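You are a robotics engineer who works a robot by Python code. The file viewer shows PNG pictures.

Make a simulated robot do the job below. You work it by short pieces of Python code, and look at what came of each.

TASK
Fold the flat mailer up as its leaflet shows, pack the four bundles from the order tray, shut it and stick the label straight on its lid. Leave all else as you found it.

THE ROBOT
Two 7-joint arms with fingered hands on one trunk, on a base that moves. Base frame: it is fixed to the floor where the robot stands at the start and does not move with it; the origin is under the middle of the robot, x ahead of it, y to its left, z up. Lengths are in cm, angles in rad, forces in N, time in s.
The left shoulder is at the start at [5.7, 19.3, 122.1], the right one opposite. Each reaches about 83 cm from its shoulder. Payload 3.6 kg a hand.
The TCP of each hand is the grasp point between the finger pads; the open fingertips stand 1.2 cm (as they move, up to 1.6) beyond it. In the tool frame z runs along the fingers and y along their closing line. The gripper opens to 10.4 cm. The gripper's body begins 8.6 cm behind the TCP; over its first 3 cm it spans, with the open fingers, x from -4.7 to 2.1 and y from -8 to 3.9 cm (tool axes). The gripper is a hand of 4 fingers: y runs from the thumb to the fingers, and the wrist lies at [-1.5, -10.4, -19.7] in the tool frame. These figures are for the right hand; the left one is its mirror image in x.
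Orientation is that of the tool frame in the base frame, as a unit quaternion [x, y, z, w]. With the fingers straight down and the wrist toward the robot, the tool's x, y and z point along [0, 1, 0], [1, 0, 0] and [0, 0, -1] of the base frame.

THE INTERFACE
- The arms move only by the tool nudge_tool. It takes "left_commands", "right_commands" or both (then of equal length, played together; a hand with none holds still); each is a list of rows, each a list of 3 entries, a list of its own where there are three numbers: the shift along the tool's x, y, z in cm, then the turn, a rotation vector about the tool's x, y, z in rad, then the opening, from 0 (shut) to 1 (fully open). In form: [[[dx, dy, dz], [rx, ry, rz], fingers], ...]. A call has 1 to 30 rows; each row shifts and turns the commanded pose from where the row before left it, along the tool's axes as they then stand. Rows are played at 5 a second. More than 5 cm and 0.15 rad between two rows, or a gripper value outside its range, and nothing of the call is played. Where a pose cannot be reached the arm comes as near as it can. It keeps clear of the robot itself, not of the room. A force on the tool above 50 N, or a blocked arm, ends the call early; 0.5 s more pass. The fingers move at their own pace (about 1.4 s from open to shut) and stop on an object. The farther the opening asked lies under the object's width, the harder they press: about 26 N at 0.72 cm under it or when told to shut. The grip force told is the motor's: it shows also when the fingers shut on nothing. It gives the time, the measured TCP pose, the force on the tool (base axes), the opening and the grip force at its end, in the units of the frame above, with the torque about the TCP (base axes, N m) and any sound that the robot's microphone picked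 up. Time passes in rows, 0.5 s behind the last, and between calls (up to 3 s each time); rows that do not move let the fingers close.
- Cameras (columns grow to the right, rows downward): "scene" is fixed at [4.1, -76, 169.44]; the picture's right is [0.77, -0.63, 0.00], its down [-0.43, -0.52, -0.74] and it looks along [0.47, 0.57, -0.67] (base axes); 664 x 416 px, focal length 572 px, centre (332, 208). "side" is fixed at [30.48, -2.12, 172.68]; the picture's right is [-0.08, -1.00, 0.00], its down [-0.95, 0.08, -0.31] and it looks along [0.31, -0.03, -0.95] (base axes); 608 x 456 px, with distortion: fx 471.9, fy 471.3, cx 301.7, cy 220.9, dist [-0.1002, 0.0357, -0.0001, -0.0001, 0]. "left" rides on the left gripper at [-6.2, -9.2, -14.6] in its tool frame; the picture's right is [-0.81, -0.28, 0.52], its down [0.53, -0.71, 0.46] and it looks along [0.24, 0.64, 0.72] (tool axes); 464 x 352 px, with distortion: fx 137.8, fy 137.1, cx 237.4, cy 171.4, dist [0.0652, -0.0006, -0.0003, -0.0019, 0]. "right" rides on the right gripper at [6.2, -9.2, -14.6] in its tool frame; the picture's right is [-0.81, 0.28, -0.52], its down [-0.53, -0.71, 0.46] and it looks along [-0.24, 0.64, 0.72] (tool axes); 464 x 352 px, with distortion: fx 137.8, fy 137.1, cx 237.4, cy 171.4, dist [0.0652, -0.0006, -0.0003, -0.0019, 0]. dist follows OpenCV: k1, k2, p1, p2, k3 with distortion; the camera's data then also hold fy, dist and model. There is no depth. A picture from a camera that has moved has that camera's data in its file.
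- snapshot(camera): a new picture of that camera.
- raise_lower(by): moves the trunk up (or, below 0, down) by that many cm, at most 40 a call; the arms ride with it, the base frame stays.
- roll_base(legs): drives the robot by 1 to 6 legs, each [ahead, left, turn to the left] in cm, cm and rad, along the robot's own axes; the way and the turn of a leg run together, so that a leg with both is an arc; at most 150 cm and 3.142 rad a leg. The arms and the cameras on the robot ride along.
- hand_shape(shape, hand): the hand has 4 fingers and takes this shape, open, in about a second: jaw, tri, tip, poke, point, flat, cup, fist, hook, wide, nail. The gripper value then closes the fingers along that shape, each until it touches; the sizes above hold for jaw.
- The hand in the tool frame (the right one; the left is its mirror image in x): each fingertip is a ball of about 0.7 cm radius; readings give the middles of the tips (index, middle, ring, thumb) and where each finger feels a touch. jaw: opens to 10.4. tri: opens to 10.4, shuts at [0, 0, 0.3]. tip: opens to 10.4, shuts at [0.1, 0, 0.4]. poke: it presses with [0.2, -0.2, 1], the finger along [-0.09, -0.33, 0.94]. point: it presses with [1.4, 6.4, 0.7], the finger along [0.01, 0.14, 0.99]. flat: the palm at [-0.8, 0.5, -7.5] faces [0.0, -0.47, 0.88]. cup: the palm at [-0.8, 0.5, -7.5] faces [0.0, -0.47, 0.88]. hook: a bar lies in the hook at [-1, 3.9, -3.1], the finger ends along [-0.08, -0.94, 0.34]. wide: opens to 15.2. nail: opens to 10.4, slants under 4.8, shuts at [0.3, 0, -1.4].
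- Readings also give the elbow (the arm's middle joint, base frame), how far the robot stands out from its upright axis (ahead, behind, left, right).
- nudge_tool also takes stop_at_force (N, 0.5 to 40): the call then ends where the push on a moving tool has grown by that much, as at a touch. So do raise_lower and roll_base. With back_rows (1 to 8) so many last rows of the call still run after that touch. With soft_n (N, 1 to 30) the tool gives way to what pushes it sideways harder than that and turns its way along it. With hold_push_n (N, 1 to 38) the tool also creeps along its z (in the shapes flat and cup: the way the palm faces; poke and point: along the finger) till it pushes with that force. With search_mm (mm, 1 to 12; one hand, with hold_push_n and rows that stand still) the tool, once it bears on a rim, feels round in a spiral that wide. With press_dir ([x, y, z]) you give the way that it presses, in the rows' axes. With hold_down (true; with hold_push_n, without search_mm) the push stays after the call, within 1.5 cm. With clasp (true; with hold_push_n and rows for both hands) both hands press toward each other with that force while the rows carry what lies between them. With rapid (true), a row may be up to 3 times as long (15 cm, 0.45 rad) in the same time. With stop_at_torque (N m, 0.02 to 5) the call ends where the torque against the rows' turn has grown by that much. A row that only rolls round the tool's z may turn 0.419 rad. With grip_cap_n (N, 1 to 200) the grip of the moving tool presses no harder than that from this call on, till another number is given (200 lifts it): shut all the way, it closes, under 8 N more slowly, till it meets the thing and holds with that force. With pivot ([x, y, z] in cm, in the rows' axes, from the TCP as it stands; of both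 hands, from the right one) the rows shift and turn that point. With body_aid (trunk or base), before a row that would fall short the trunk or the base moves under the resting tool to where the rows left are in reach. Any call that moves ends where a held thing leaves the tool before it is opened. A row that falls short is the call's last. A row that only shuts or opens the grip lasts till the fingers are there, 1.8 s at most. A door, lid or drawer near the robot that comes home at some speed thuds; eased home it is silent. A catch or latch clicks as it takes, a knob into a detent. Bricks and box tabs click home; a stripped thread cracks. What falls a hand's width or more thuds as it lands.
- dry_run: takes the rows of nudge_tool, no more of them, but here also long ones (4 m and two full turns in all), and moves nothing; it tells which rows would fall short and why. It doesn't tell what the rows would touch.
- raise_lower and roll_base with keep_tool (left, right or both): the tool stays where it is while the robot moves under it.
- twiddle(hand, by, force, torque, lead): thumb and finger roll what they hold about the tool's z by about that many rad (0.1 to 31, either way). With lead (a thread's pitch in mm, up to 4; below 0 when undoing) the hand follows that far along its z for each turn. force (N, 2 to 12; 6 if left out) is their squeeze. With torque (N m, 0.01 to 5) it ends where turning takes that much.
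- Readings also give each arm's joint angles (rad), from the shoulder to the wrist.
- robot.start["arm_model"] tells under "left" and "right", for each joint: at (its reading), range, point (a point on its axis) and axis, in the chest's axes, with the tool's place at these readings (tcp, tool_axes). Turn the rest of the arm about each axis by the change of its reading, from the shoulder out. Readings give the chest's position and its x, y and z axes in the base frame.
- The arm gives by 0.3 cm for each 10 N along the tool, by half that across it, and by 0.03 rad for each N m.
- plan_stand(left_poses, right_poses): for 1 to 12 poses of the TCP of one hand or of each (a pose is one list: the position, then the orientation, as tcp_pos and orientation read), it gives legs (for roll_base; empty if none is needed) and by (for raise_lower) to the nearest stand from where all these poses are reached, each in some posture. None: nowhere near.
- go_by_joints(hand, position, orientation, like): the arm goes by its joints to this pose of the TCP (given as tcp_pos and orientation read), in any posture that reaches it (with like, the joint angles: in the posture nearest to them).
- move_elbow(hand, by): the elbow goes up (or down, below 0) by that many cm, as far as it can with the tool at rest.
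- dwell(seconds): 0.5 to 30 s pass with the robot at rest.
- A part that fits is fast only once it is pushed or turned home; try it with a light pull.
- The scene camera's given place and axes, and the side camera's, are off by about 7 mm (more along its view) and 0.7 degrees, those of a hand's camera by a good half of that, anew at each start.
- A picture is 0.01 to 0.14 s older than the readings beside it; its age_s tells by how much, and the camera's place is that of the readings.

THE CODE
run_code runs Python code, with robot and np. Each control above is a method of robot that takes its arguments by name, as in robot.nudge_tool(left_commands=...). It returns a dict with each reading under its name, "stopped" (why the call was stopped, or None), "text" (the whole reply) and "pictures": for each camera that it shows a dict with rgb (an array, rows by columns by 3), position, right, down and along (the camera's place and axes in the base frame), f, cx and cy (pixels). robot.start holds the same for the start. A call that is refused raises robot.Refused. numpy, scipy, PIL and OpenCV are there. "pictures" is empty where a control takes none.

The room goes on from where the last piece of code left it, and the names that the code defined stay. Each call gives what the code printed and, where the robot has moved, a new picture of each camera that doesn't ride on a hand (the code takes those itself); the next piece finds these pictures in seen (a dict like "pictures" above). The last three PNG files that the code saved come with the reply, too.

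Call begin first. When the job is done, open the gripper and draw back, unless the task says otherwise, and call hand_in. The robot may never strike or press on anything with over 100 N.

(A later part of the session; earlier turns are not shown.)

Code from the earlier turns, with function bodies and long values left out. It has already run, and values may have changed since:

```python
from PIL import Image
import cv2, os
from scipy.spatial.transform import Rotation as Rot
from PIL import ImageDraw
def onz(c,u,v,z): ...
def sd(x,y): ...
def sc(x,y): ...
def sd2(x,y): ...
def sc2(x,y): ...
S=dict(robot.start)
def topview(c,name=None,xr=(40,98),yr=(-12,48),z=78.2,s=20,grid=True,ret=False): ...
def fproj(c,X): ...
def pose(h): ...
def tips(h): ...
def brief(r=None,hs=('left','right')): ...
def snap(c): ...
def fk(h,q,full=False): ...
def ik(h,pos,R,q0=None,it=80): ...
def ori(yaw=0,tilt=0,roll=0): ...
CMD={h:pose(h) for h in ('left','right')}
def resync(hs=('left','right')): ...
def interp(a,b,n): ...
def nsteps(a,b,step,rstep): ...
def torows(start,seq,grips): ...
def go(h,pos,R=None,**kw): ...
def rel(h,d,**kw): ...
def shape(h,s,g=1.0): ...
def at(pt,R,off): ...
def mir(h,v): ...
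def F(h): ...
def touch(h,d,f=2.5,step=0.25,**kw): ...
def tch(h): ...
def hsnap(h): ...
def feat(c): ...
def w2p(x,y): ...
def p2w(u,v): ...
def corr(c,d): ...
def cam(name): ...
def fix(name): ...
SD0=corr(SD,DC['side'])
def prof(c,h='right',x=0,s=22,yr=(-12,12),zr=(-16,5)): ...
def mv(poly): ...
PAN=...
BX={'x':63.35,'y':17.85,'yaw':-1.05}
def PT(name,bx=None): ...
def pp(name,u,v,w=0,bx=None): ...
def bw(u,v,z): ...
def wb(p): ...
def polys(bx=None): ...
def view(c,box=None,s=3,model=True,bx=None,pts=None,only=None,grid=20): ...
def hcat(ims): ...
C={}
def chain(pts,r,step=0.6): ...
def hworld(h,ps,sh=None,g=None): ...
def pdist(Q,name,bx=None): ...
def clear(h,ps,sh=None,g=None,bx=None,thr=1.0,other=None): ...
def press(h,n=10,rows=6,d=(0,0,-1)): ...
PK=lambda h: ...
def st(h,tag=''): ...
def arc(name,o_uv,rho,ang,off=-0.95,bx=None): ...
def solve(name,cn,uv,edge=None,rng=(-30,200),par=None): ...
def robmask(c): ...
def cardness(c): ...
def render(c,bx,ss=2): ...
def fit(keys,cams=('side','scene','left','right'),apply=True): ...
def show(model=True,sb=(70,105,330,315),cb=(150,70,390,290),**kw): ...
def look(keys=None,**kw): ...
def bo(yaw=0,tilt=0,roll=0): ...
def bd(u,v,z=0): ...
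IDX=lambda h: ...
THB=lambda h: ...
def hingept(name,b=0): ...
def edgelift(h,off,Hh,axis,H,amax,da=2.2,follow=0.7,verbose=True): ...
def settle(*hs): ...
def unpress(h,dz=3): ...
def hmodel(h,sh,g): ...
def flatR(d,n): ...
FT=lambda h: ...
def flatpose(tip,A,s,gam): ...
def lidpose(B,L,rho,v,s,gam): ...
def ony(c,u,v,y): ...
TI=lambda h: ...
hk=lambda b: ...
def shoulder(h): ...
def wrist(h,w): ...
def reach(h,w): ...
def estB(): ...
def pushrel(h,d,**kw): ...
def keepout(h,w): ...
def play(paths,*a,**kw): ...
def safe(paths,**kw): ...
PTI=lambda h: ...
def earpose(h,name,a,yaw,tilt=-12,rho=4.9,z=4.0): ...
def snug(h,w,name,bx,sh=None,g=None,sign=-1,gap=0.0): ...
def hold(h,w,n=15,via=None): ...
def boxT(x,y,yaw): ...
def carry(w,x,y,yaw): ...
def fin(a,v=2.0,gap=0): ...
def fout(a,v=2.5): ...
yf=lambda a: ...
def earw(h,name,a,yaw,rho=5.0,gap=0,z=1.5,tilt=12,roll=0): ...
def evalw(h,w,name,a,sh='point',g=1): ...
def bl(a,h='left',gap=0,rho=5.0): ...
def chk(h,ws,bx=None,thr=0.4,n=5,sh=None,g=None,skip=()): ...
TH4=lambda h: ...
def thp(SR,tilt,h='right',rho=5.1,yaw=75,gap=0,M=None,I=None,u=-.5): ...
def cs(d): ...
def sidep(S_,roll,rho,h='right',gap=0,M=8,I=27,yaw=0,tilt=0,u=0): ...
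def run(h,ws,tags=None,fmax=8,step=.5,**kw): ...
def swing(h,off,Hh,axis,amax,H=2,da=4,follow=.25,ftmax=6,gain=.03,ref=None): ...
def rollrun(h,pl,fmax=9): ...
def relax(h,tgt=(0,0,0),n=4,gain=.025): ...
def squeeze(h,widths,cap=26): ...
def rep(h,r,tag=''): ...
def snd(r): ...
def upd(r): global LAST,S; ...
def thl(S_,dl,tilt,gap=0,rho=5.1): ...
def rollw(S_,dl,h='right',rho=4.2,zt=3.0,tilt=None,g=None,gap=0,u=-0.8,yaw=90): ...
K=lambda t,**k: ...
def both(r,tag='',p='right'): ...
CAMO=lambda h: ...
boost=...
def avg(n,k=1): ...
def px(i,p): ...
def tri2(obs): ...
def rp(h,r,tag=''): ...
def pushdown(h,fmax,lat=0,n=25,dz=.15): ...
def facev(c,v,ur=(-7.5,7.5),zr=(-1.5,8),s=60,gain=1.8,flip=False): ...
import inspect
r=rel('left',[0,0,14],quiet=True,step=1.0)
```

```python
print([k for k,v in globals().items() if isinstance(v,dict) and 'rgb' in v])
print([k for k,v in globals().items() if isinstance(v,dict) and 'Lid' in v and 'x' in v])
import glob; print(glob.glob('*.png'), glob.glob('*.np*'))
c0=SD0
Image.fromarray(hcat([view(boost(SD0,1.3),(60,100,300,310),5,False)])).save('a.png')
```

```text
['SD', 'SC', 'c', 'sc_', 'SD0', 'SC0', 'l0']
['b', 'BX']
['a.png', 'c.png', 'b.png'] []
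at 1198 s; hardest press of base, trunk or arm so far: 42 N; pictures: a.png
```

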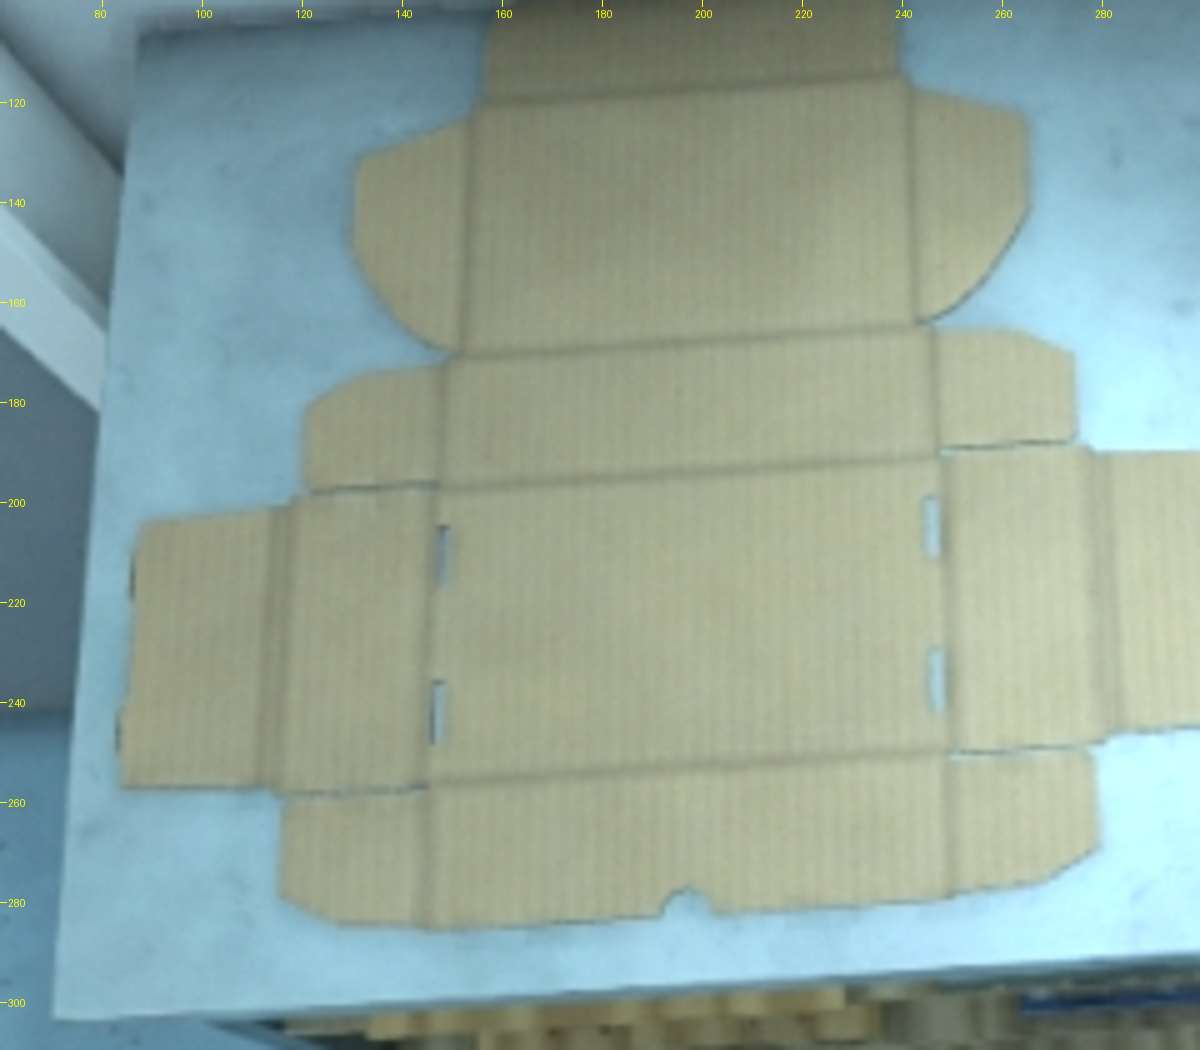

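```python
P=lambda u,v: onz(SD0,(u,v),76.3)
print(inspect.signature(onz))
try:
    pts=np.array([P(148,211),P(147,242),P(245.7,205),P(246.7,235.5)])
except Exception as e:
    print(e); pts=np.array([onz(SD0,u,v,76.3) for u,v in [(148,211),(147,242),(245.7,205),(246.7,235.5)]])
print(pts)
ctr=pts.mean(0); ev=(pts[:2].mean(0)-pts[2:].mean(0)); print(np.linalg.norm(ev)/2); ev/=np.linalg.norm(ev); eu=np.cross(ev,[0,0,1])
def prof(c,us,vs):
    UU,VV=np.meshgrid(us,vs,indexing='ij'); X=ctr+UU.reshape(-1,1)*eu+VV.reshape(-1,1)*ev
    uv=fproj(c,X).reshape(len(us),len(vs),2).astype(np.float32)
    return cv2.remap(np.asarray(c['rgb']).astype(np.float32),uv[...,0],uv[...,1],cv2.INTER_CUBIC)
im=Image.new('RGB',(1700,1000),'white'); d=ImageDraw.Draw(im)
for j,sg in enumerate((1,-1)):
    vs=sg*np.arange(9,26,0.01)
    A=prof(SD0,np.r_[np.arange(2.8,4.2,.05),-np.arange(2.8,4.2,.05)],vs).mean(0); B_=prof(SD0,np.arange(-1.5,1.5,.05),vs).mean(0)
    for Q,col in ((A[:,0],'red'),(A[:,2],'blue'),(B_[:,0],'orange'),(B_[:,2],'cyan')):
        d.line([(i,500*j+490-(q-60)*3) for i,q in enumerate(Q)],fill=col)
    for v in range(9,26): d.line([(v-9)*100,500*j,(v-9)*100,500*j+500],fill='gray'); d.text(((v-9)*100+2,500*j+2),str(v),fill='black')
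im.save('a.png')
Image.fromarray(np.clip(prof(SD0,np.arange(8,-8,-1/36),np.arange(26,-26,-1/36))*1.2,0,255).astype(np.uint8)).save('b.png')
```

```text
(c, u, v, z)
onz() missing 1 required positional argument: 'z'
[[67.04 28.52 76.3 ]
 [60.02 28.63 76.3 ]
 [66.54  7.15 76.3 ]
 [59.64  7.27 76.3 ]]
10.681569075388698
at 1198 s; hardest press of base, trunk or arm so far: 42 N; pictures: a.png, b.png
```

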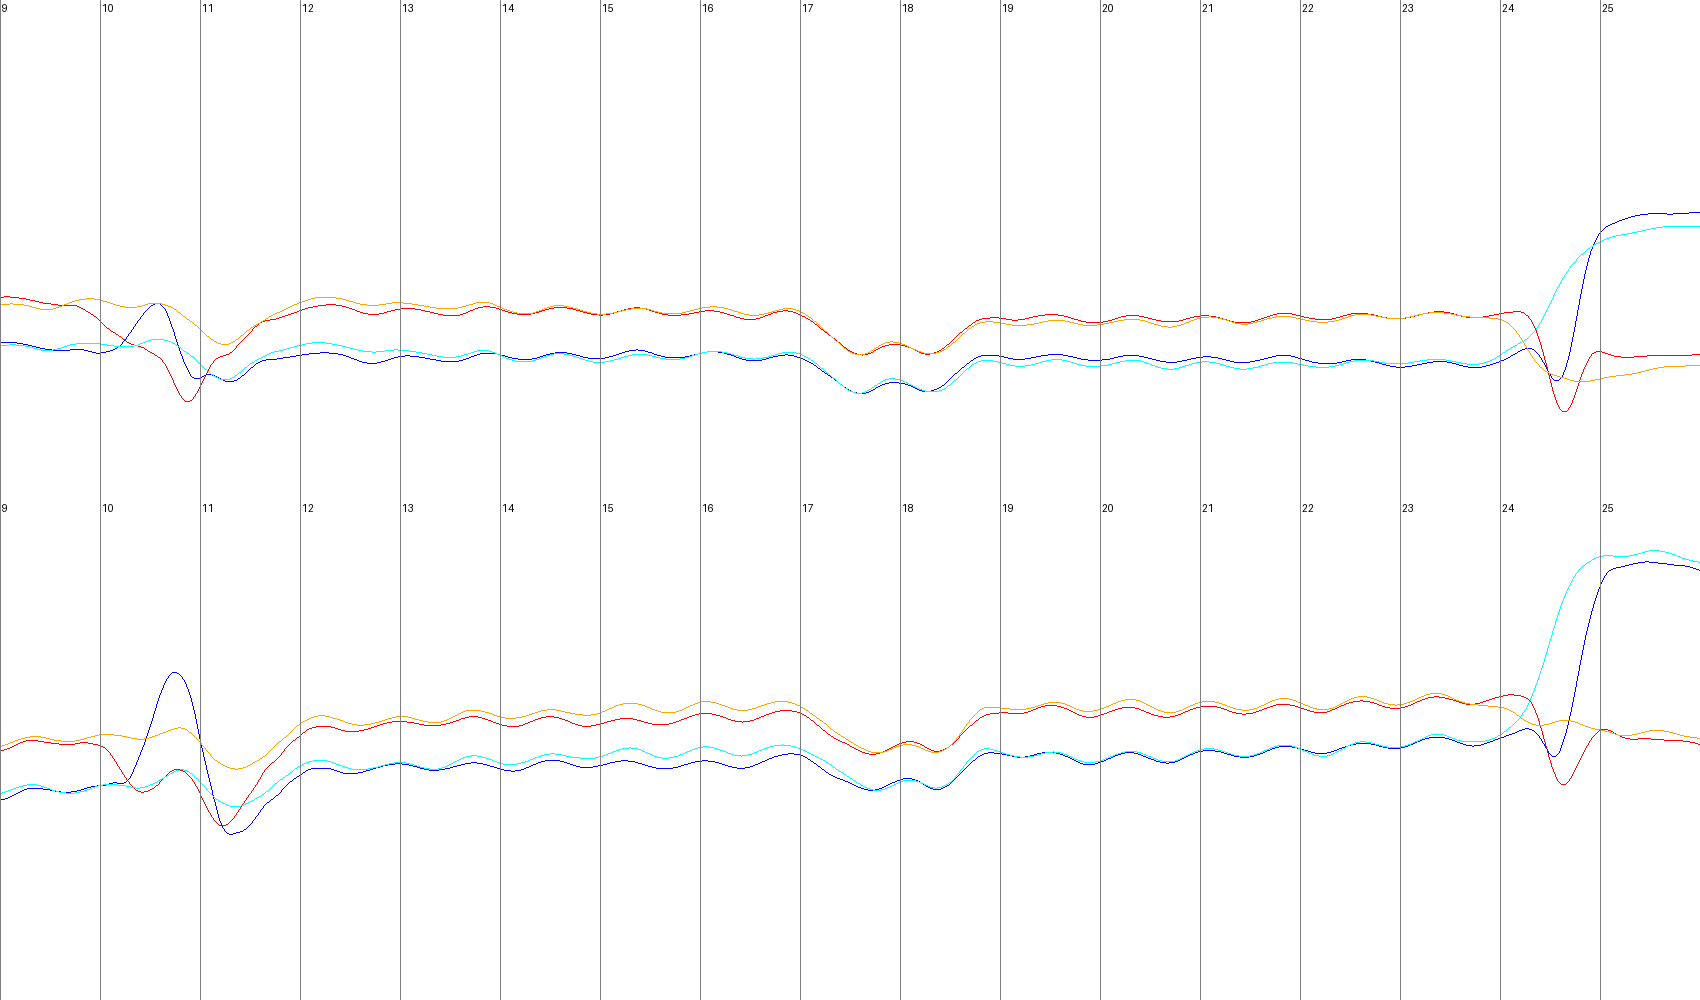

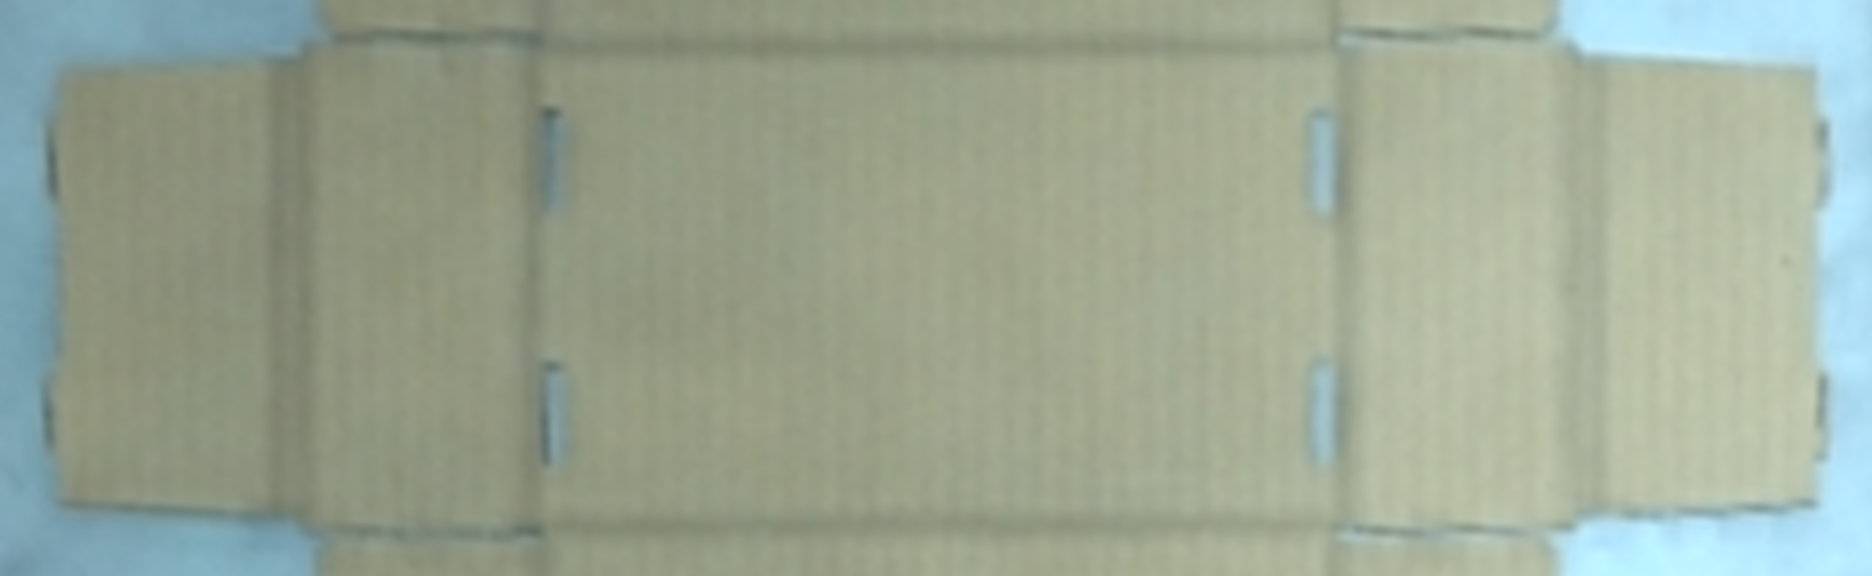

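```python
for h,s in (('left',1),('right',-1)):
    for yaw in (0,15,30):
        for tilt in (45,55,65):
            w=at(bw(-12.5,s*11.0,7.2),bo(-s*yaw*0+s*yaw,tilt),CAMO(h))
            print(h,yaw,tilt,np.round(wb(w[0]),1),'reach',np.round(reach(h,w),1),clear(h,w,'jaw',.15,thr=1.0))
```

```text
left 0 45 [ 4.3 17.2  3.4] reach 40.4 {}
left 0 55 [ 4.7 17.2  6.4] reach 40.9 {}
left 0 65 [ 4.6 17.2  9.4] reach 41.6 {}
left 15 45 [ 2.2 21.3  3.4] reach 39.9 {}
left 15 55 [ 2.5 21.4  6.4] reach 40.5 {}
left 15 65 [ 2.4 21.4  9.4] reach 41.2 {}
left 30 45 [-1.  24.8  3.4] reach 39.7 {}
left 30 55 [-0.7 25.   6.4] reach 40.4 {}
left 30 65 [-0.8 24.9  9.4] reach 41.2 {}
right 0 45 [  4.3 -17.2   3.4] reach 42.7 {}
right 0 55 [  4.7 -17.2   6.4] reach 43.2 {}
right 0 65 [  4.6 -17.2   9.4] reach 43.8 {}
right 15 45 [  2.2 -21.3   3.4] reach 41.7 {}
right 15 55 [  2.5 -21.4   6.4] reach 42.2 {}
right 15 65 [  2.4 -21.4   9.4] reach 42.8 {}
right 30 45 [ -1.  -24.8   3.4] reach 40.9 {'tray-mid': 1.0}
right 30 55 [ -0.7 -25.    6.4] reach 41.4 {}
right 30 65 [ -0.8 -24.9   9.4] reach 42.1 {}
at 1198 s; hardest press of base, trunk or arm so far: 42 N; pictures: none, as the robot has not moved
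```

```python
VW={h:at(bw(-12.0,s*11.0,7.4),bo(s*10,52),CAMO(h)) for h,s in (('left',1),('right',-1))}
up=lambda w,dz:(w[0]+[0,0,dz],w[1])
pl={'left':[(np.array([54,20,101.]),bo(-45,35)),(VW['left'][0]+[-4,3,19],VW['left'][1]),up(VW['left'],0)],
    'right':[(np.array([53,-10,96.]),bo(25,35)),(VW['right'][0]+[-2,-1,13],VW['right'][1]),up(VW['right'],0)]}
for h in pl: print(h,chk(h,pl[h],thr=1.5))
print(play(pl,dry=True))
```

```text
left {}
right {}
left hand would fall short: row 6, 7, 8, 9, 10, 13, 14 (row 6: joint 4 at its end (1 is at the shoulder); short by 2.0 cm and 0.087 rad; another posture of the arm reaches the last pose; with body_aid the robot looks for a place from which the rows are in reach)
left fingertips at the last pose, as now bent (base frame): [[59.7, 36.8, 82.8], [59.2, 38.4, 82.8], [58.4, 39.9, 83.0], [57.6, 36.8, 80.5]]
right fingertips at the last pose, as now bent (base frame): [[65.5, -3.1, 83.5], [59.6, -3.6, 84.3], [58.8, -5.3, 84.6], [62.2, -2.9, 79.5]]
at 1198 s; hardest press of base, trunk or arm so far: 42 N; pictures: scene, side
```

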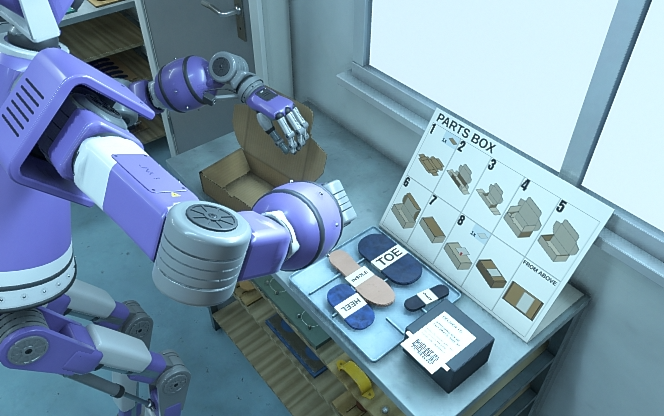

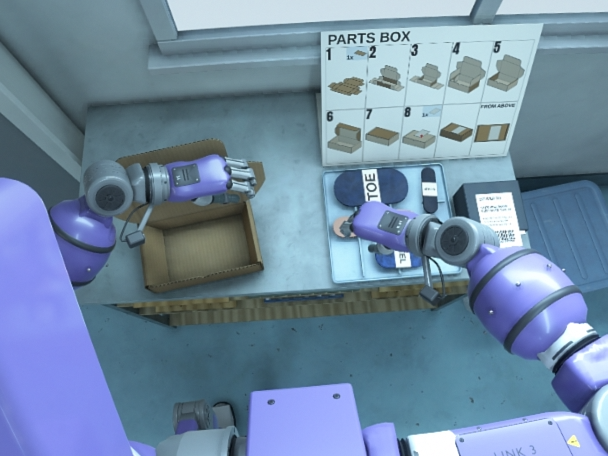

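```python
pl={'left':[(np.array([56,24,97.]),bo(-70,35)),(np.array([56,36,94.]),bo(-50,35)),(np.array([57,40,88.]),bo(-10,45)),up(VW['left'],0)],
    'right':[(np.array([53,-10,94.]),bo(35,25)),(np.array([57,-7,92.]),bo(15,40)),(VW['right'][0]+[-2,-1,7],VW['right'][1]),up(VW['right'],0)]}
for h in pl: print(h,chk(h,pl[h],thr=1.5))
t=play(pl,dry=True); print(t)
if 'every row' in t:
    safe(pl); 
    for n in ('side','scene','left','right'): C[n]=cam(n)
    show()
```

```text
left {}
right {}
right hand would fall short: row 9, 10, 11, 12, 13, 14, 15, 16, 17, 18 (row 9: joint 3, 5 at its end (1 is at the shoulder); short by 0.4 cm and 0.035 rad; another posture of the arm reaches the last pose; with body_aid the robot looks for a place from which the rows are in reach)
left fingertips at the last pose, as now bent (base frame): [[59.7, 36.8, 82.8], [59.2, 38.4, 82.8], [58.4, 39.8, 83.0], [57.5, 36.7, 80.4]]
right fingertips at the last pose, as now bent (base frame): [[65.5, -3.1, 83.5], [59.6, -3.6, 84.3], [58.8, -5.3, 84.6], [62.3, -2.9, 79.5]]
at 1198 s; hardest press of base, trunk or arm so far: 42 N; pictures: scene, side
```

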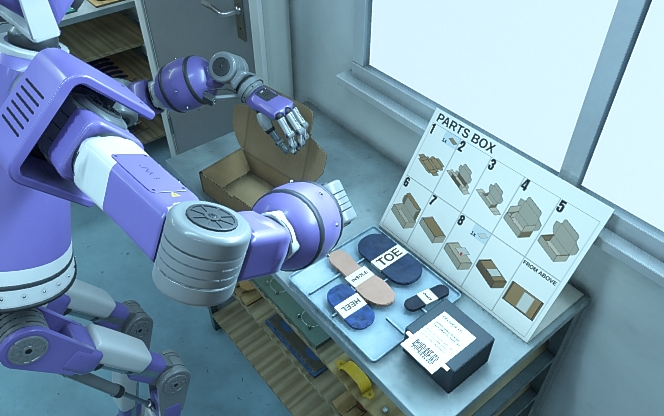

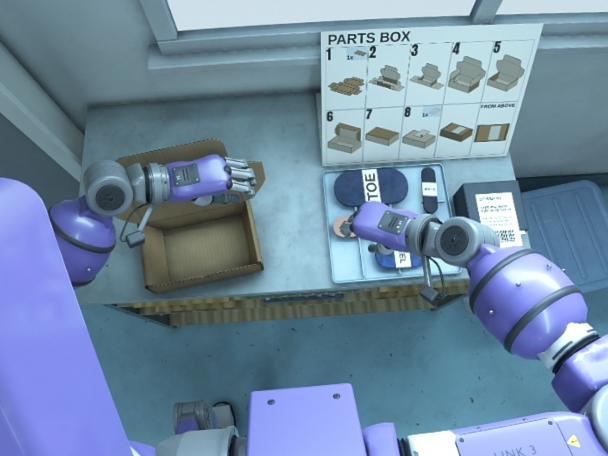

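```python
print(S['right_joints'] if 'right_joints' in S else [ (k,v) for k,v in S.items() if 'joint' in k or 'elbow' in k])
print([(np.round(j['range'],2).tolist()) for j in robot.start['arm_model']['right']['joints']] if 'joints' in robot.start['arm_model']['right'] else robot.start['arm_model']['right'])
safe({'left':pl['left']})
for n in ('side','scene','left','right'): C[n]=cam(n)
c=C['left']; uv=fproj(c,np.array([bw(-6.4,10.9,6)]))[0].astype(int); print(uv)
Image.fromarray(hcat([view(boost(c,1.3),None,2,True),view(boost(c,1.3),(uv[0]-50,uv[1]-40,uv[0]+50,uv[1]+40),9,False)])).save('a.png')
```

```text
[('left_joint angles', [1.002, 0.283, -0.695, 1.717, -1.843, 1.004, 2.466]), ('left_elbow', [38.99, 43.22, 97.87]), ('right_joint angles', [1.11, 1.655, -1.178, 2.014, 2.267, -0.539, -1.171]), ('right_elbow', [20.98, -33.76, 122.77]), ("left joints allow a turn about the tool's z of", [6.283, -0.698]), ("right joints allow a turn about the tool's z of", [0.175, -2.793])]
{'at': [0.42848, 0.06685, -0.62884, 2.46388, -0.32044, -1.89316, 0.45867], 'range': [[-1.15192, 2.96706], [-0.40143, 2.56563], [-2.56563, 2.56563], [0.03491, 2.51327], [-2.86234, 2.86234], [-2.00713, 2.00713], [-3.00197, 3.00197]], 'point': [[2.0, -12.46, 0.0], [2.0, -19.26, 0.0], [5.88, -19.89, -8.49], [17.13, -19.64, -27.44], [20.96, -14.55, -20.17], [23.87, -6.33, -2.63], [28.64, -6.33, -5.37]], 'axis': [[0.0, -1.0, 0.0], [-0.9096, 0.0, -0.4155], [0.4146, -0.0668, -0.9076], [0.5125, -0.8069, 0.2936], [0.1485, 0.42, 0.8953], [0.2201, -0.8966, 0.3842], [0.8674, -0.0003, -0.4976]], 'slides': [False, False, False, False, False, False, False], 'tcp': [41.23, -4.83, -16.66], 'tool_axes': [[0.0002, 1.0, -0.0001], [0.9194, -0.0002, 0.3933], [0.3933, -0.0002, -0.9194]]}
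[332 199]
at 1203 s; hardest press of base, trunk or arm so far: 42 N; pictures: scene, side, a.png
```

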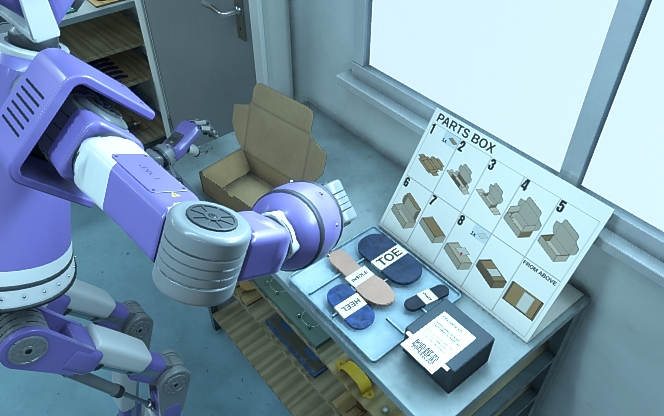

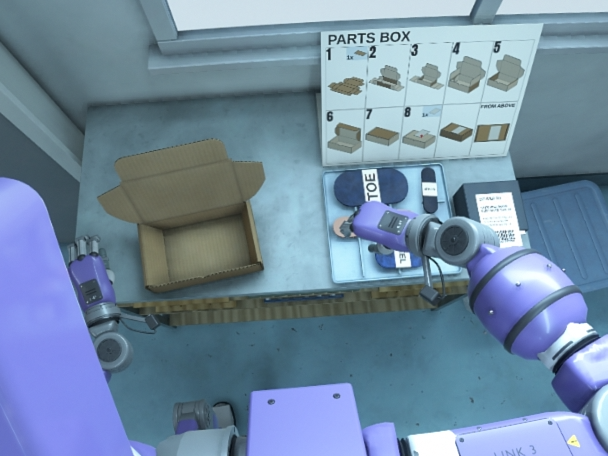

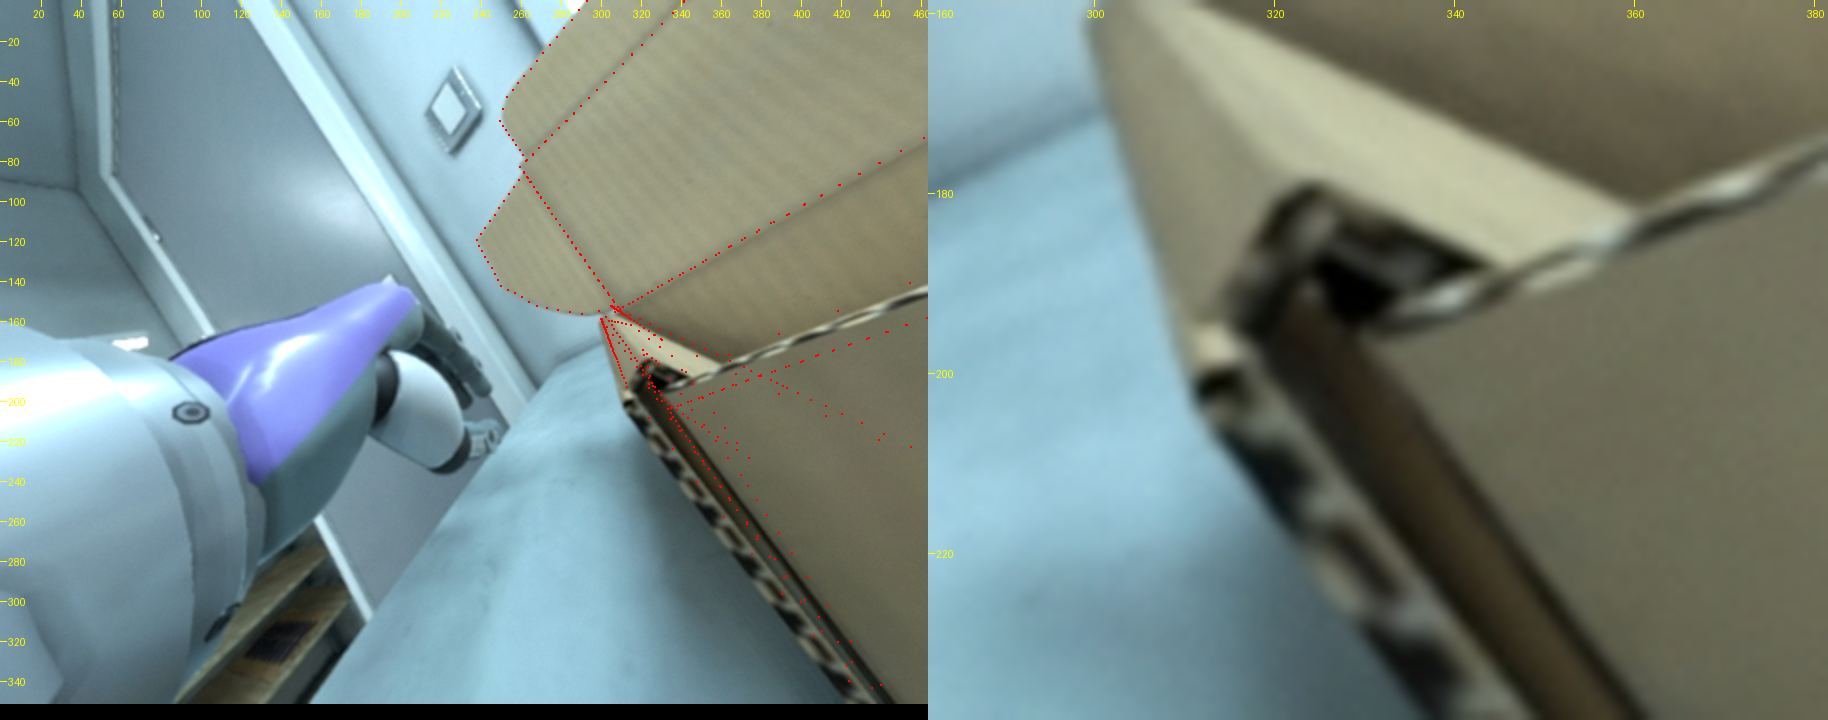

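```python
def faceu(c,u,vr=(13,7),zr=(0,8),s=120,gain=1.5):
    vs=np.arange(vr[0],vr[1],-1/s); zs=np.arange(zr[1],zr[0],-1/s); V_,Z_=np.meshgrid(vs,zs)
    X=bw(u,0,0)+V_.reshape(-1,1)*bd(0,1)+Z_.reshape(-1,1)*np.array([0,0,1.])
    uv=fproj(c,X).reshape(len(zs),len(vs),2).astype(np.float32)
    im=Image.fromarray(cv2.remap(np.clip(np.asarray(c['rgb'],float)*gain,0,255).astype(np.uint8),uv[...,0],uv[...,1],cv2.INTER_CUBIC)); d=ImageDraw.Draw(im)
    for z in np.arange(np.ceil(zr[0]),zr[1],.5):
        for v in np.arange(np.ceil(vr[1]),vr[0],.5):
            a,b=(vr[0]-v)*s,(zr[1]-z)*s; d.ellipse([a-1.5,b-1.5,a+1.5,b+1.5],fill=(255,0,0))
            if z==np.ceil(zr[0])+.5 and v%1==0: d.text((a,b),str(v),fill=(255,255,0))
        if z%1==0: d.text((2,(zr[1]-z)*s),str(z),fill=(255,255,0))
    return np.array(im)
Image.fromarray(hcat([faceu(c,-6.5),faceu(c,-6.4,(12.5,9),(4.5,8),274)])).save('a.png')
```

```text
at 1203 s; hardest press of base, trunk or arm so far: 42 N; pictures: a.png
```

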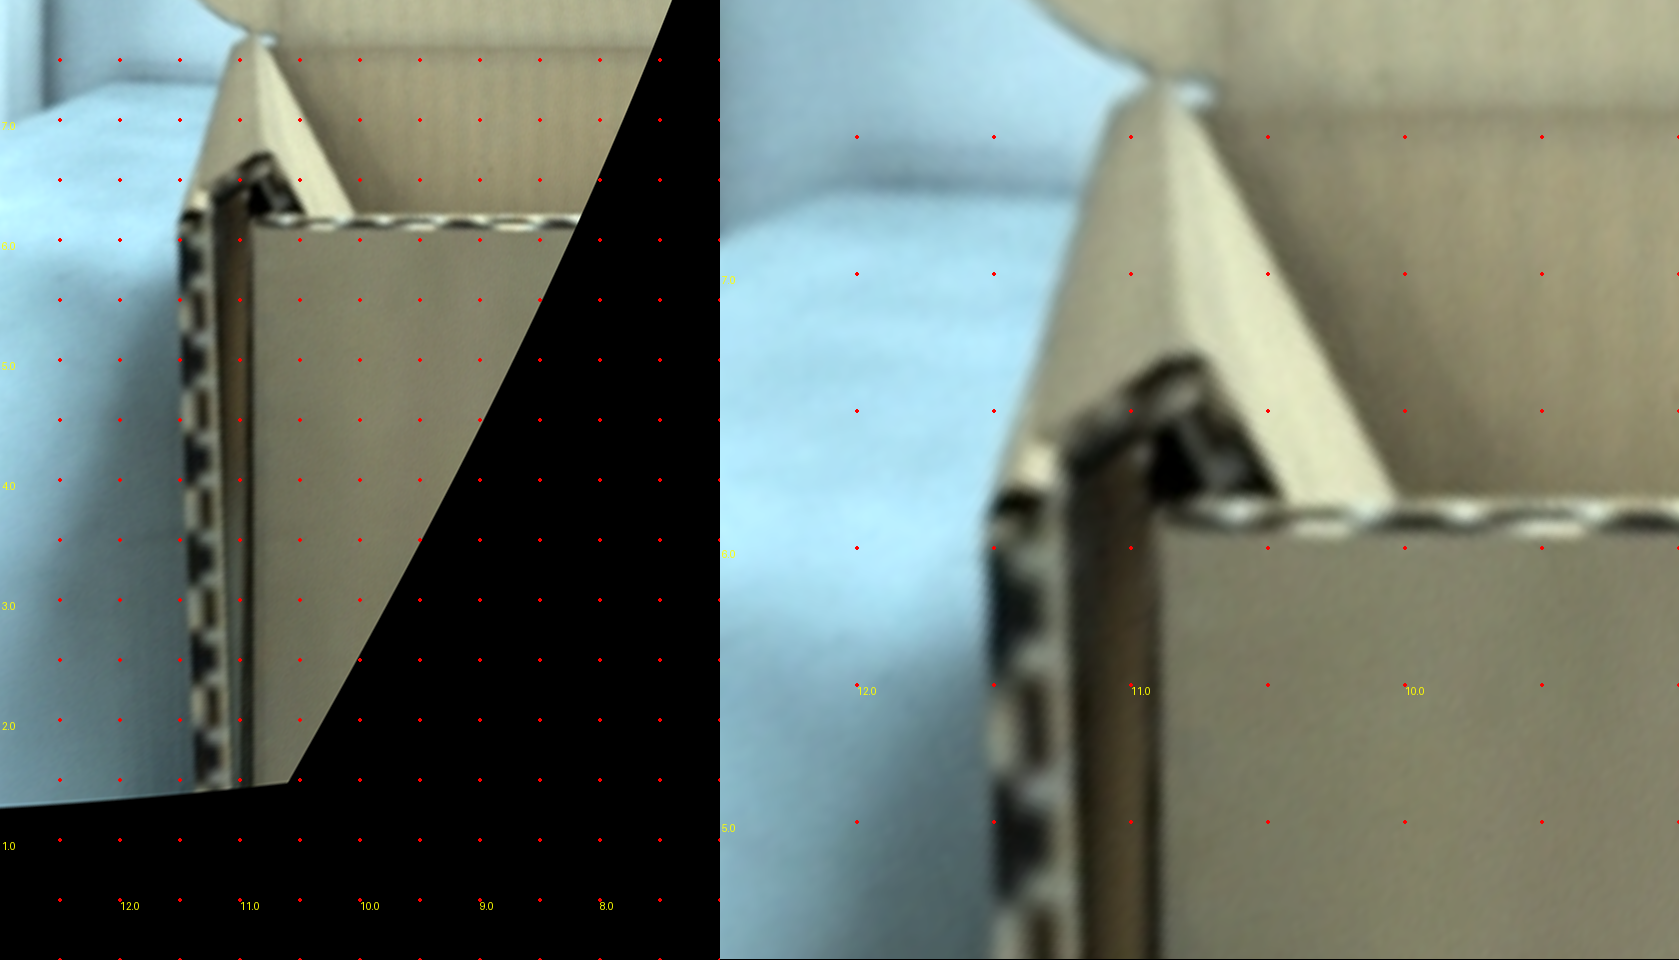

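```python
r=upd(robot.move_elbow(hand='right',by=-20)); print(r['stopped'],S['right_joint angles'],S['right_elbow']); resync(['right'])
t=play({'right':pl['right']},dry=True); print(t)
if 'every row' in t:
    safe({'right':pl['right']})
    for n in ('side','scene','left','right'): C[n]=cam(n)
    c=C['right']
    Image.fromarray(hcat([view(boost(c,1.3),None,2,True),faceu(c,-6.4,(-9,-12.5),(4.5,8),200)])).save('a.png')
    print(S['right_joint angles'],S['right_elbow'])
```

```text
None [2.285, 1.684, -2.248, 2.025, 2.096, -0.644, -1.04] [19.37, -33.72, 119.82]
right hand would fall short: row 5, 6, 7, 8, 9, 10, 11 (row 5: joint 3 at its end (1 is at the shoulder); short by 0.7 cm and 0.052 rad; another posture of the arm reaches the last pose; with body_aid the robot looks for a place from which the rows are in reach)
right fingertips at the last pose, as now bent (base frame): [[65.1, -3.1, 82.8], [59.3, -3.6, 83.7], [58.4, -5.3, 84.0], [61.8, -3.0, 78.9]]
at 1206 s; hardest press of base, trunk or arm so far: 42 N; pictures: scene, side
```

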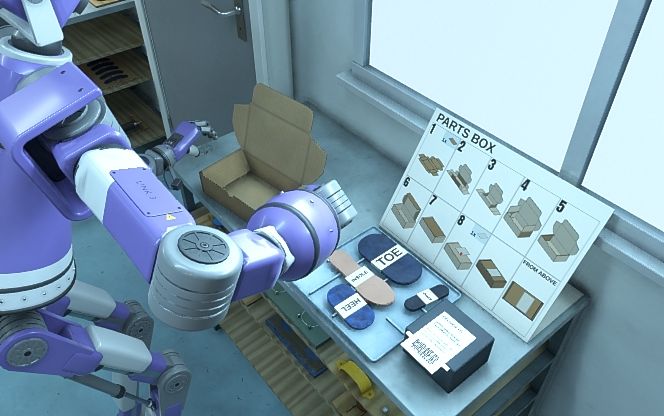

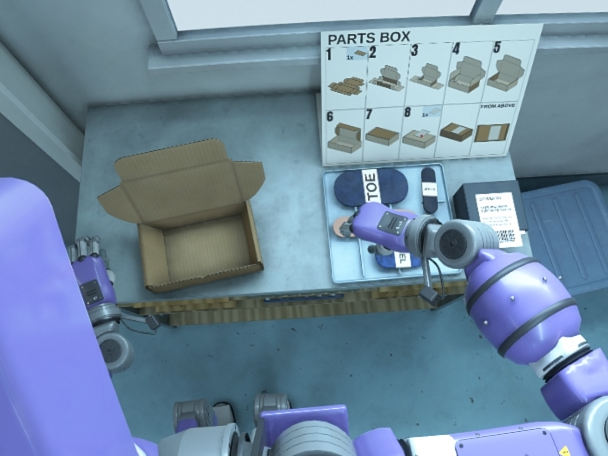

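```python
print({k:v for k,v in S.items() if 'chest' in k or 'trunk' in k or 'robot x' in k or 'stands' in k})
print({k:v for k,v in robot.start.items() if 'chest' in k or 'trunk' in k or 'robot x' in k or 'stands' in k})
print(pose('right'),pose('left')[0],CMD['left'][0])
```

```text
{'trunk travel left (down, up)': [-44.4, 9.2], 'robot x, y, heading': [14.21, 17.1, -0.004], 'stands out': [46.4, 26.0, 40.9, 57.2], 'chest position': [18.39, 17.06, 122.46], 'chest axes': [[0.9164, -0.0027, -0.4003], [0.0029, 1.0, 0.0], [0.4003, -0.0011, 0.9164]], 'hardest press of base, trunk or arm so far': '42 N'}
{'trunk travel left (down, up)': [-45.0, 8.6], 'robot x, y, heading': [-0.06, -0.2, 0.002], 'stands out': [42.8, 26.0, 43.1, 27.1], 'chest position': [3.84, 0.02, 122.91], 'chest axes': [[0.9193, 0.0, -0.3935], [0.0, 1.0, 0.0], [0.3935, 0.0, 0.9193]]}
(array([ 52.3 , -13.98,  92.49]), Rotation.from_matrix(array([[-0.82,  0.56,  0.11],
                            [ 0.57,  0.81,  0.15],
                            [-0.01,  0.18, -0.98]]))) [58.38 37.06 82.25] [58.32 36.87 81.66]
at 1206 s; hardest press of base, trunk or arm so far: 42 N; pictures: none, as the robot has not moved
```

```python
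resync(['left','right'])
from scipy.optimize import least_squares
RNG={h:np.array(robot.start['arm_model'][h]['range']) for h in ('left','right')}
def ik(h,w,q0,wt=0.02):
    def f(q):
        p,R=fk(h,q)[:2]; R=R if isinstance(R,Rot) else Rot.from_matrix(R)
        return np.r_[(p-w[0])/10,(R.inv()*w[1]).as_rotvec(),wt*(q-q0)]
    r=least_squares(f,np.clip(q0,RNG[h][:,0]+.05,RNG[h][:,1]-.05),bounds=(RNG[h][:,0]+.03,RNG[h][:,1]-.03)); return r.x,np.linalg.norm(r.fun[:6])
print(RNG['left'])
w=(np.array([52,-14,96.]),ori(45,25))
for q0 in ([1.0,.5,-.7,1.9,1.8,-1.0,-2.0],[1.0,.5,-.7,1.9,-1.3,1.0,1.0],[1.0,.5,-.7,1.9,0,-1,0],[1.0,.7,-.7,1.9,1.3,-1,-.7]):
    q,e=ik('right',w,np.array(q0)); print(np.round(q,2),round(e,4))
```

```text
[[-1.15  2.97]
 [-0.4   2.57]
 [-2.57  2.57]
 [ 0.03  2.51]
 [-2.86  2.86]
 [-2.01  2.01]
 [-3.    3.  ]]
[ 0.09  0.63  0.65  2.11  1.62 -1.31 -0.82] 0.0009
[ 0.08  0.63  0.65  2.11 -1.52  1.3   2.32] 0.0009
[ 0.28  0.42  0.73  2.11  1.47 -1.6  -0.83] 0.0011
[ 0.12  0.59  0.66  2.11  1.59 -1.36 -0.82] 0.0005
at 1206 s; hardest press of base, trunk or arm so far: 42 N; pictures: none, as the robot has not moved
```

```python
w=(np.array([50,-16,98.]),ori(50,20))
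qa=np.array(S['right_joint angles']); qa,_=ik('right',w,qa); qb,e=ik('right',w,np.array([.1,.7,.6,2.1,1.6,-1.3,-.8])); print(qa.round(2),qb.round(2),e)
for t in np.linspace(0,1,9):
    p,R,pts,_=fk('right',qa+(qb-qa)*t,True); print(round(t,2),p.round(0),'elbow',pts[3].round(0),'wrist',pts[5].round(0))
print(play({'right':[w]},dry=True))
```

```text
[ 2.34  1.95 -2.12  2.09  2.21 -0.78 -1.1 ] [ 0.06  0.75  0.72  2.09  1.71 -1.42 -0.82] 7.195846466695168e-05
0.0 [ 50. -16.  98.] elbow [ 12. -32. 117.] wrist [ 41. -30. 113.]
0.12 [ 51. -16. 100.] elbow [ 16. -33. 121.] wrist [ 44. -28. 118.]
0.25 [ 53. -13. 102.] elbow [ 21. -34. 122.] wrist [ 48. -24. 121.]
0.38 [ 55.  -9. 103.] elbow [ 25. -33. 121.] wrist [ 51. -20. 122.]
0.5 [ 55.  -5. 103.] elbow [ 28. -32. 117.] wrist [ 52. -17. 122.]
0.62 [ 56.  -3. 104.] elbow [ 28. -31. 112.] wrist [ 52. -17. 121.]
0.75 [ 56.  -4. 103.] elbow [ 26. -29. 107.] wrist [ 51. -19. 119.]
0.88 [ 54.  -9. 101.] elbow [ 22. -27. 103.] wrist [ 47. -24. 116.]
1.0 [ 50. -16.  98.] elbow [ 15. -25. 101.] wrist [ 41. -30. 113.]
every row is in reach
right fingertips at the last pose, as now bent (base frame): [[51.4, -14.1, 98.0], [49.2, -18.1, 101.9], [50.1, -19.6, 102.5], [48.3, -17.9, 96.4]]
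at 1206 s; hardest press of base, trunk or arm so far: 42 N; pictures: scene, side
```

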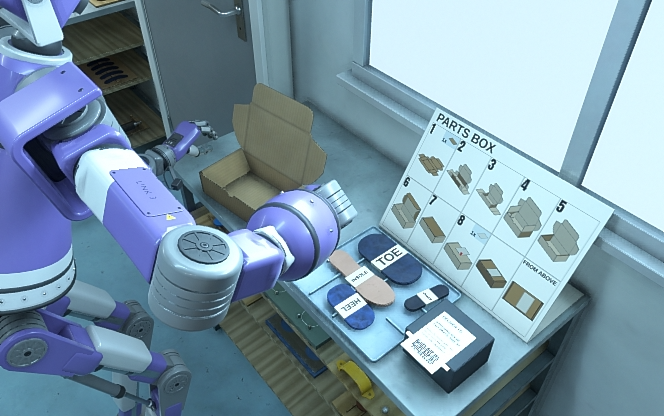

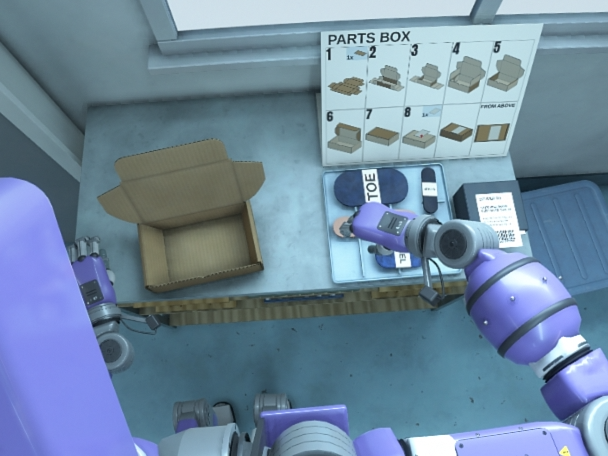

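```python
safe({'right':[w]})
r=upd(robot.go_by_joints(hand='right',position=w[0].tolist(),orientation=w[1].as_quat().tolist(),like=qb.tolist())); print(r['stopped'],S['right_joint angles'],S['right_elbow']); resync(['right','left'])
t=play({'right':pl['right']},dry=True); print(t)
if 'every row' in t:
    safe({'right':pl['right']})
    for n in ('side','scene','left','right'): C[n]=cam(n)
    c=C['right']
    Image.fromarray(hcat([view(boost(c,1.3),None,2,True),faceu(c,-6.4,(-9,-12.5),(4.5,8),200)])).save('a.png')
    print(S['right_joint angles'],S['right_elbow'])
```

```text
None [0.047, 0.752, 0.698, 2.077, 1.712, -1.396, -0.838] [14.61, -25.1, 101.24]
every row is in reach
right fingertips at the last pose, as now bent (base frame): [[65.5, -3.0, 83.4], [59.7, -3.6, 84.2], [58.8, -5.2, 84.5], [62.3, -2.9, 79.4]]
[0.262, 0.581, -0.576, 1.768, 1.691, 0.682, -1.201] [18.62, -18.03, 94.96]
at 1216 s; hardest press of base, trunk or arm so far: 42 N; pictures: scene, side, a.png
```

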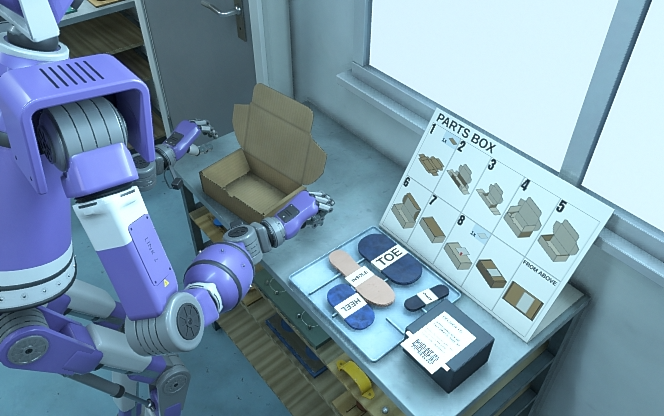

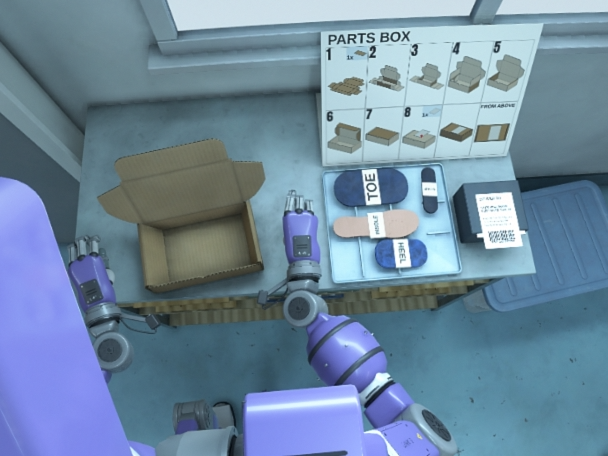

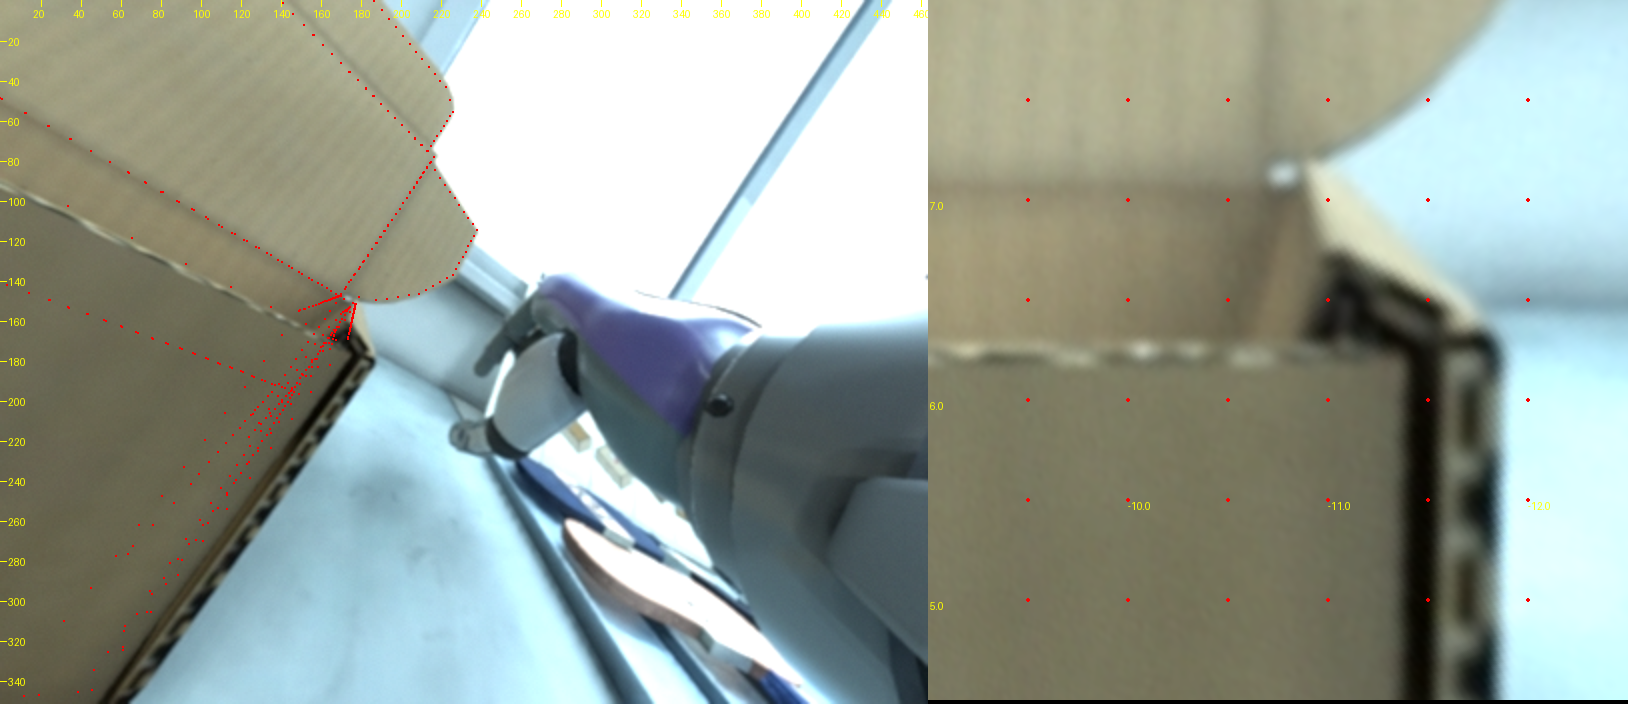

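```python
BX.update(MR=60,IR=104,ML=58,IL=92,SL=88.5,SR=89.5)
# refined blank dimensions from the start picture
for k,s in (('L',1),('R',-1)):
    PAN['S'+k]=('base',(0,s*11.3),(0,s),[(-6.65,s*11.3),(6.65,s*11.3),(6.65,s*17.63),(-6.65,s*17.63)])
    PAN['M'+k]=('S'+k,(0,s*17.63),(0,s),[(-6.4,s*17.63),(6.4,s*17.63),(6.4,s*18.35),(-6.4,s*18.35)])
    PAN['I'+k]=('M'+k,(0,s*18.35),(0,s),[(u,s*v) for u,v in [(-6.35,18.35),(6.35,18.35),(6.05,24.45),(4.7,24.45),(4.6,24.75),(2.4,24.75),(2.3,24.45),(-2.3,24.45),(-2.4,24.75),(-4.6,24.75),(-4.7,24.45),(-6.05,24.45)]])
PAN['base']=(None,None,None,[(-6.65,-11.3),(6.65,-11.3),(6.65,11.3),(-6.65,11.3)])
BX['y']-=0.15
wP=at(bw(-1.5,11.2,7.19),bo(-90,14.5),[0,0,.35])
wQ=at(bw(1.0,6.0,1.15),bo(90,2),FT)
print('P',reach('left',wP),clear('left',wP,'jaw',.04,thr=1.5))
print('Q',reach('right',wQ),clear('right',wQ,'flat',1,thr=1.5,other=[wP,'jaw',.04]))
plL=[(np.array([57,40,88.]),bo(-10,45)),(np.array([56,36,92.]),bo(-50,30)),up(wP,6),up(wP,1.5)]
plR=[(np.array([57,-5,90.]),bo(5,40)),(np.array([54,-2,93.]),bo(45,20)),(wQ[0]+[-1,-5,12],wQ[1]),(wQ[0]+[0,-1,9],wQ[1])]
print(chk('left',plL,thr=1.0,g=.04),chk('right',plR,thr=1.5,sh='flat'))
print(play({'left':plL,'right':plR},dry=True))
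```

```text
Traceback (most recent call last):
  File "code158", line 10, in <module>
    wQ=at(bw(1.0,6.0,1.15),bo(90,2),FT)
  File "code8", line 50, in at
    def at(pt,R,off): return (np.array(pt,float)-R.apply(off),R)
                                                 ~~~~~~~^^^^^
IndexError: tuple index out of range
at 1216 s; hardest press of base, trunk or arm so far: 42 N; pictures: none, as the robot has not moved
```

```python
wQ=at(bw(1.0,6.0,1.15),bo(90,2),FT('right'))
print('P',reach('left',wP),clear('left',wP,'jaw',.04,thr=1.5))
print('Q',reach('right',wQ),clear('right',wQ,'flat',1,thr=1.5,other=[wP,'jaw',.04]))
plL=[(np.array([57,40,88.]),bo(-10,45)),(np.array([56,36,92.]),bo(-50,30)),up(wP,6),up(wP,1.5)]
plR=[(np.array([57,-5,90.]),bo(5,40)),(np.array([54,-2,93.]),bo(45,20)),(wQ[0]+[-1,-5,12],wQ[1]),(wQ[0]+[0,-1,9],wQ[1])]
print(chk('left',plL,thr=1.0,g=.04),chk('right',plR,thr=1.5,sh='flat'))
print(play({'left':plL,'right':plR},dry=True))
```

```text
P 40.7 {'FL-thumb': 1.3, 'FL-index': 0.8, 'BL-mid': 1.5, 'SL-mid': 0.6, 'SL-thumb': 0.1, 'SL-index': 0.6, 'ML-mid': -0.1, 'ML-thumb': 0.1, 'ML-index': -0.1, 'IL-mid': -0.1, 'IL-thumb': 0.4, 'IL-index': -0.1}
Q 49.3 {'base-mid': 0.2, 'base-index': 0.5, 'IL-mid': 0.9, 'MR-palm': 1.5, 'IR-palm': 1.5, 'table-mid': 0.5, 'table-index': 0.8, 'HH mid/mid': 6.2}
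{} {}
every row is in reach
left fingertips at the last pose, as now bent (base frame): [[53.8, 25.6, 85.0], [55.4, 25.9, 85.1], [57.0, 26.2, 85.3], [54.0, 28.6, 84.3]]
right fingertips at the last pose, as now bent (base frame): [[57.4, 13.4, 83.8], [58.6, 10.5, 88.8], [60.4, 10.4, 89.5], [58.1, 8.4, 83.7]]
at 1216 s; hardest press of base, trunk or arm so far: 42 N; pictures: scene, side
```

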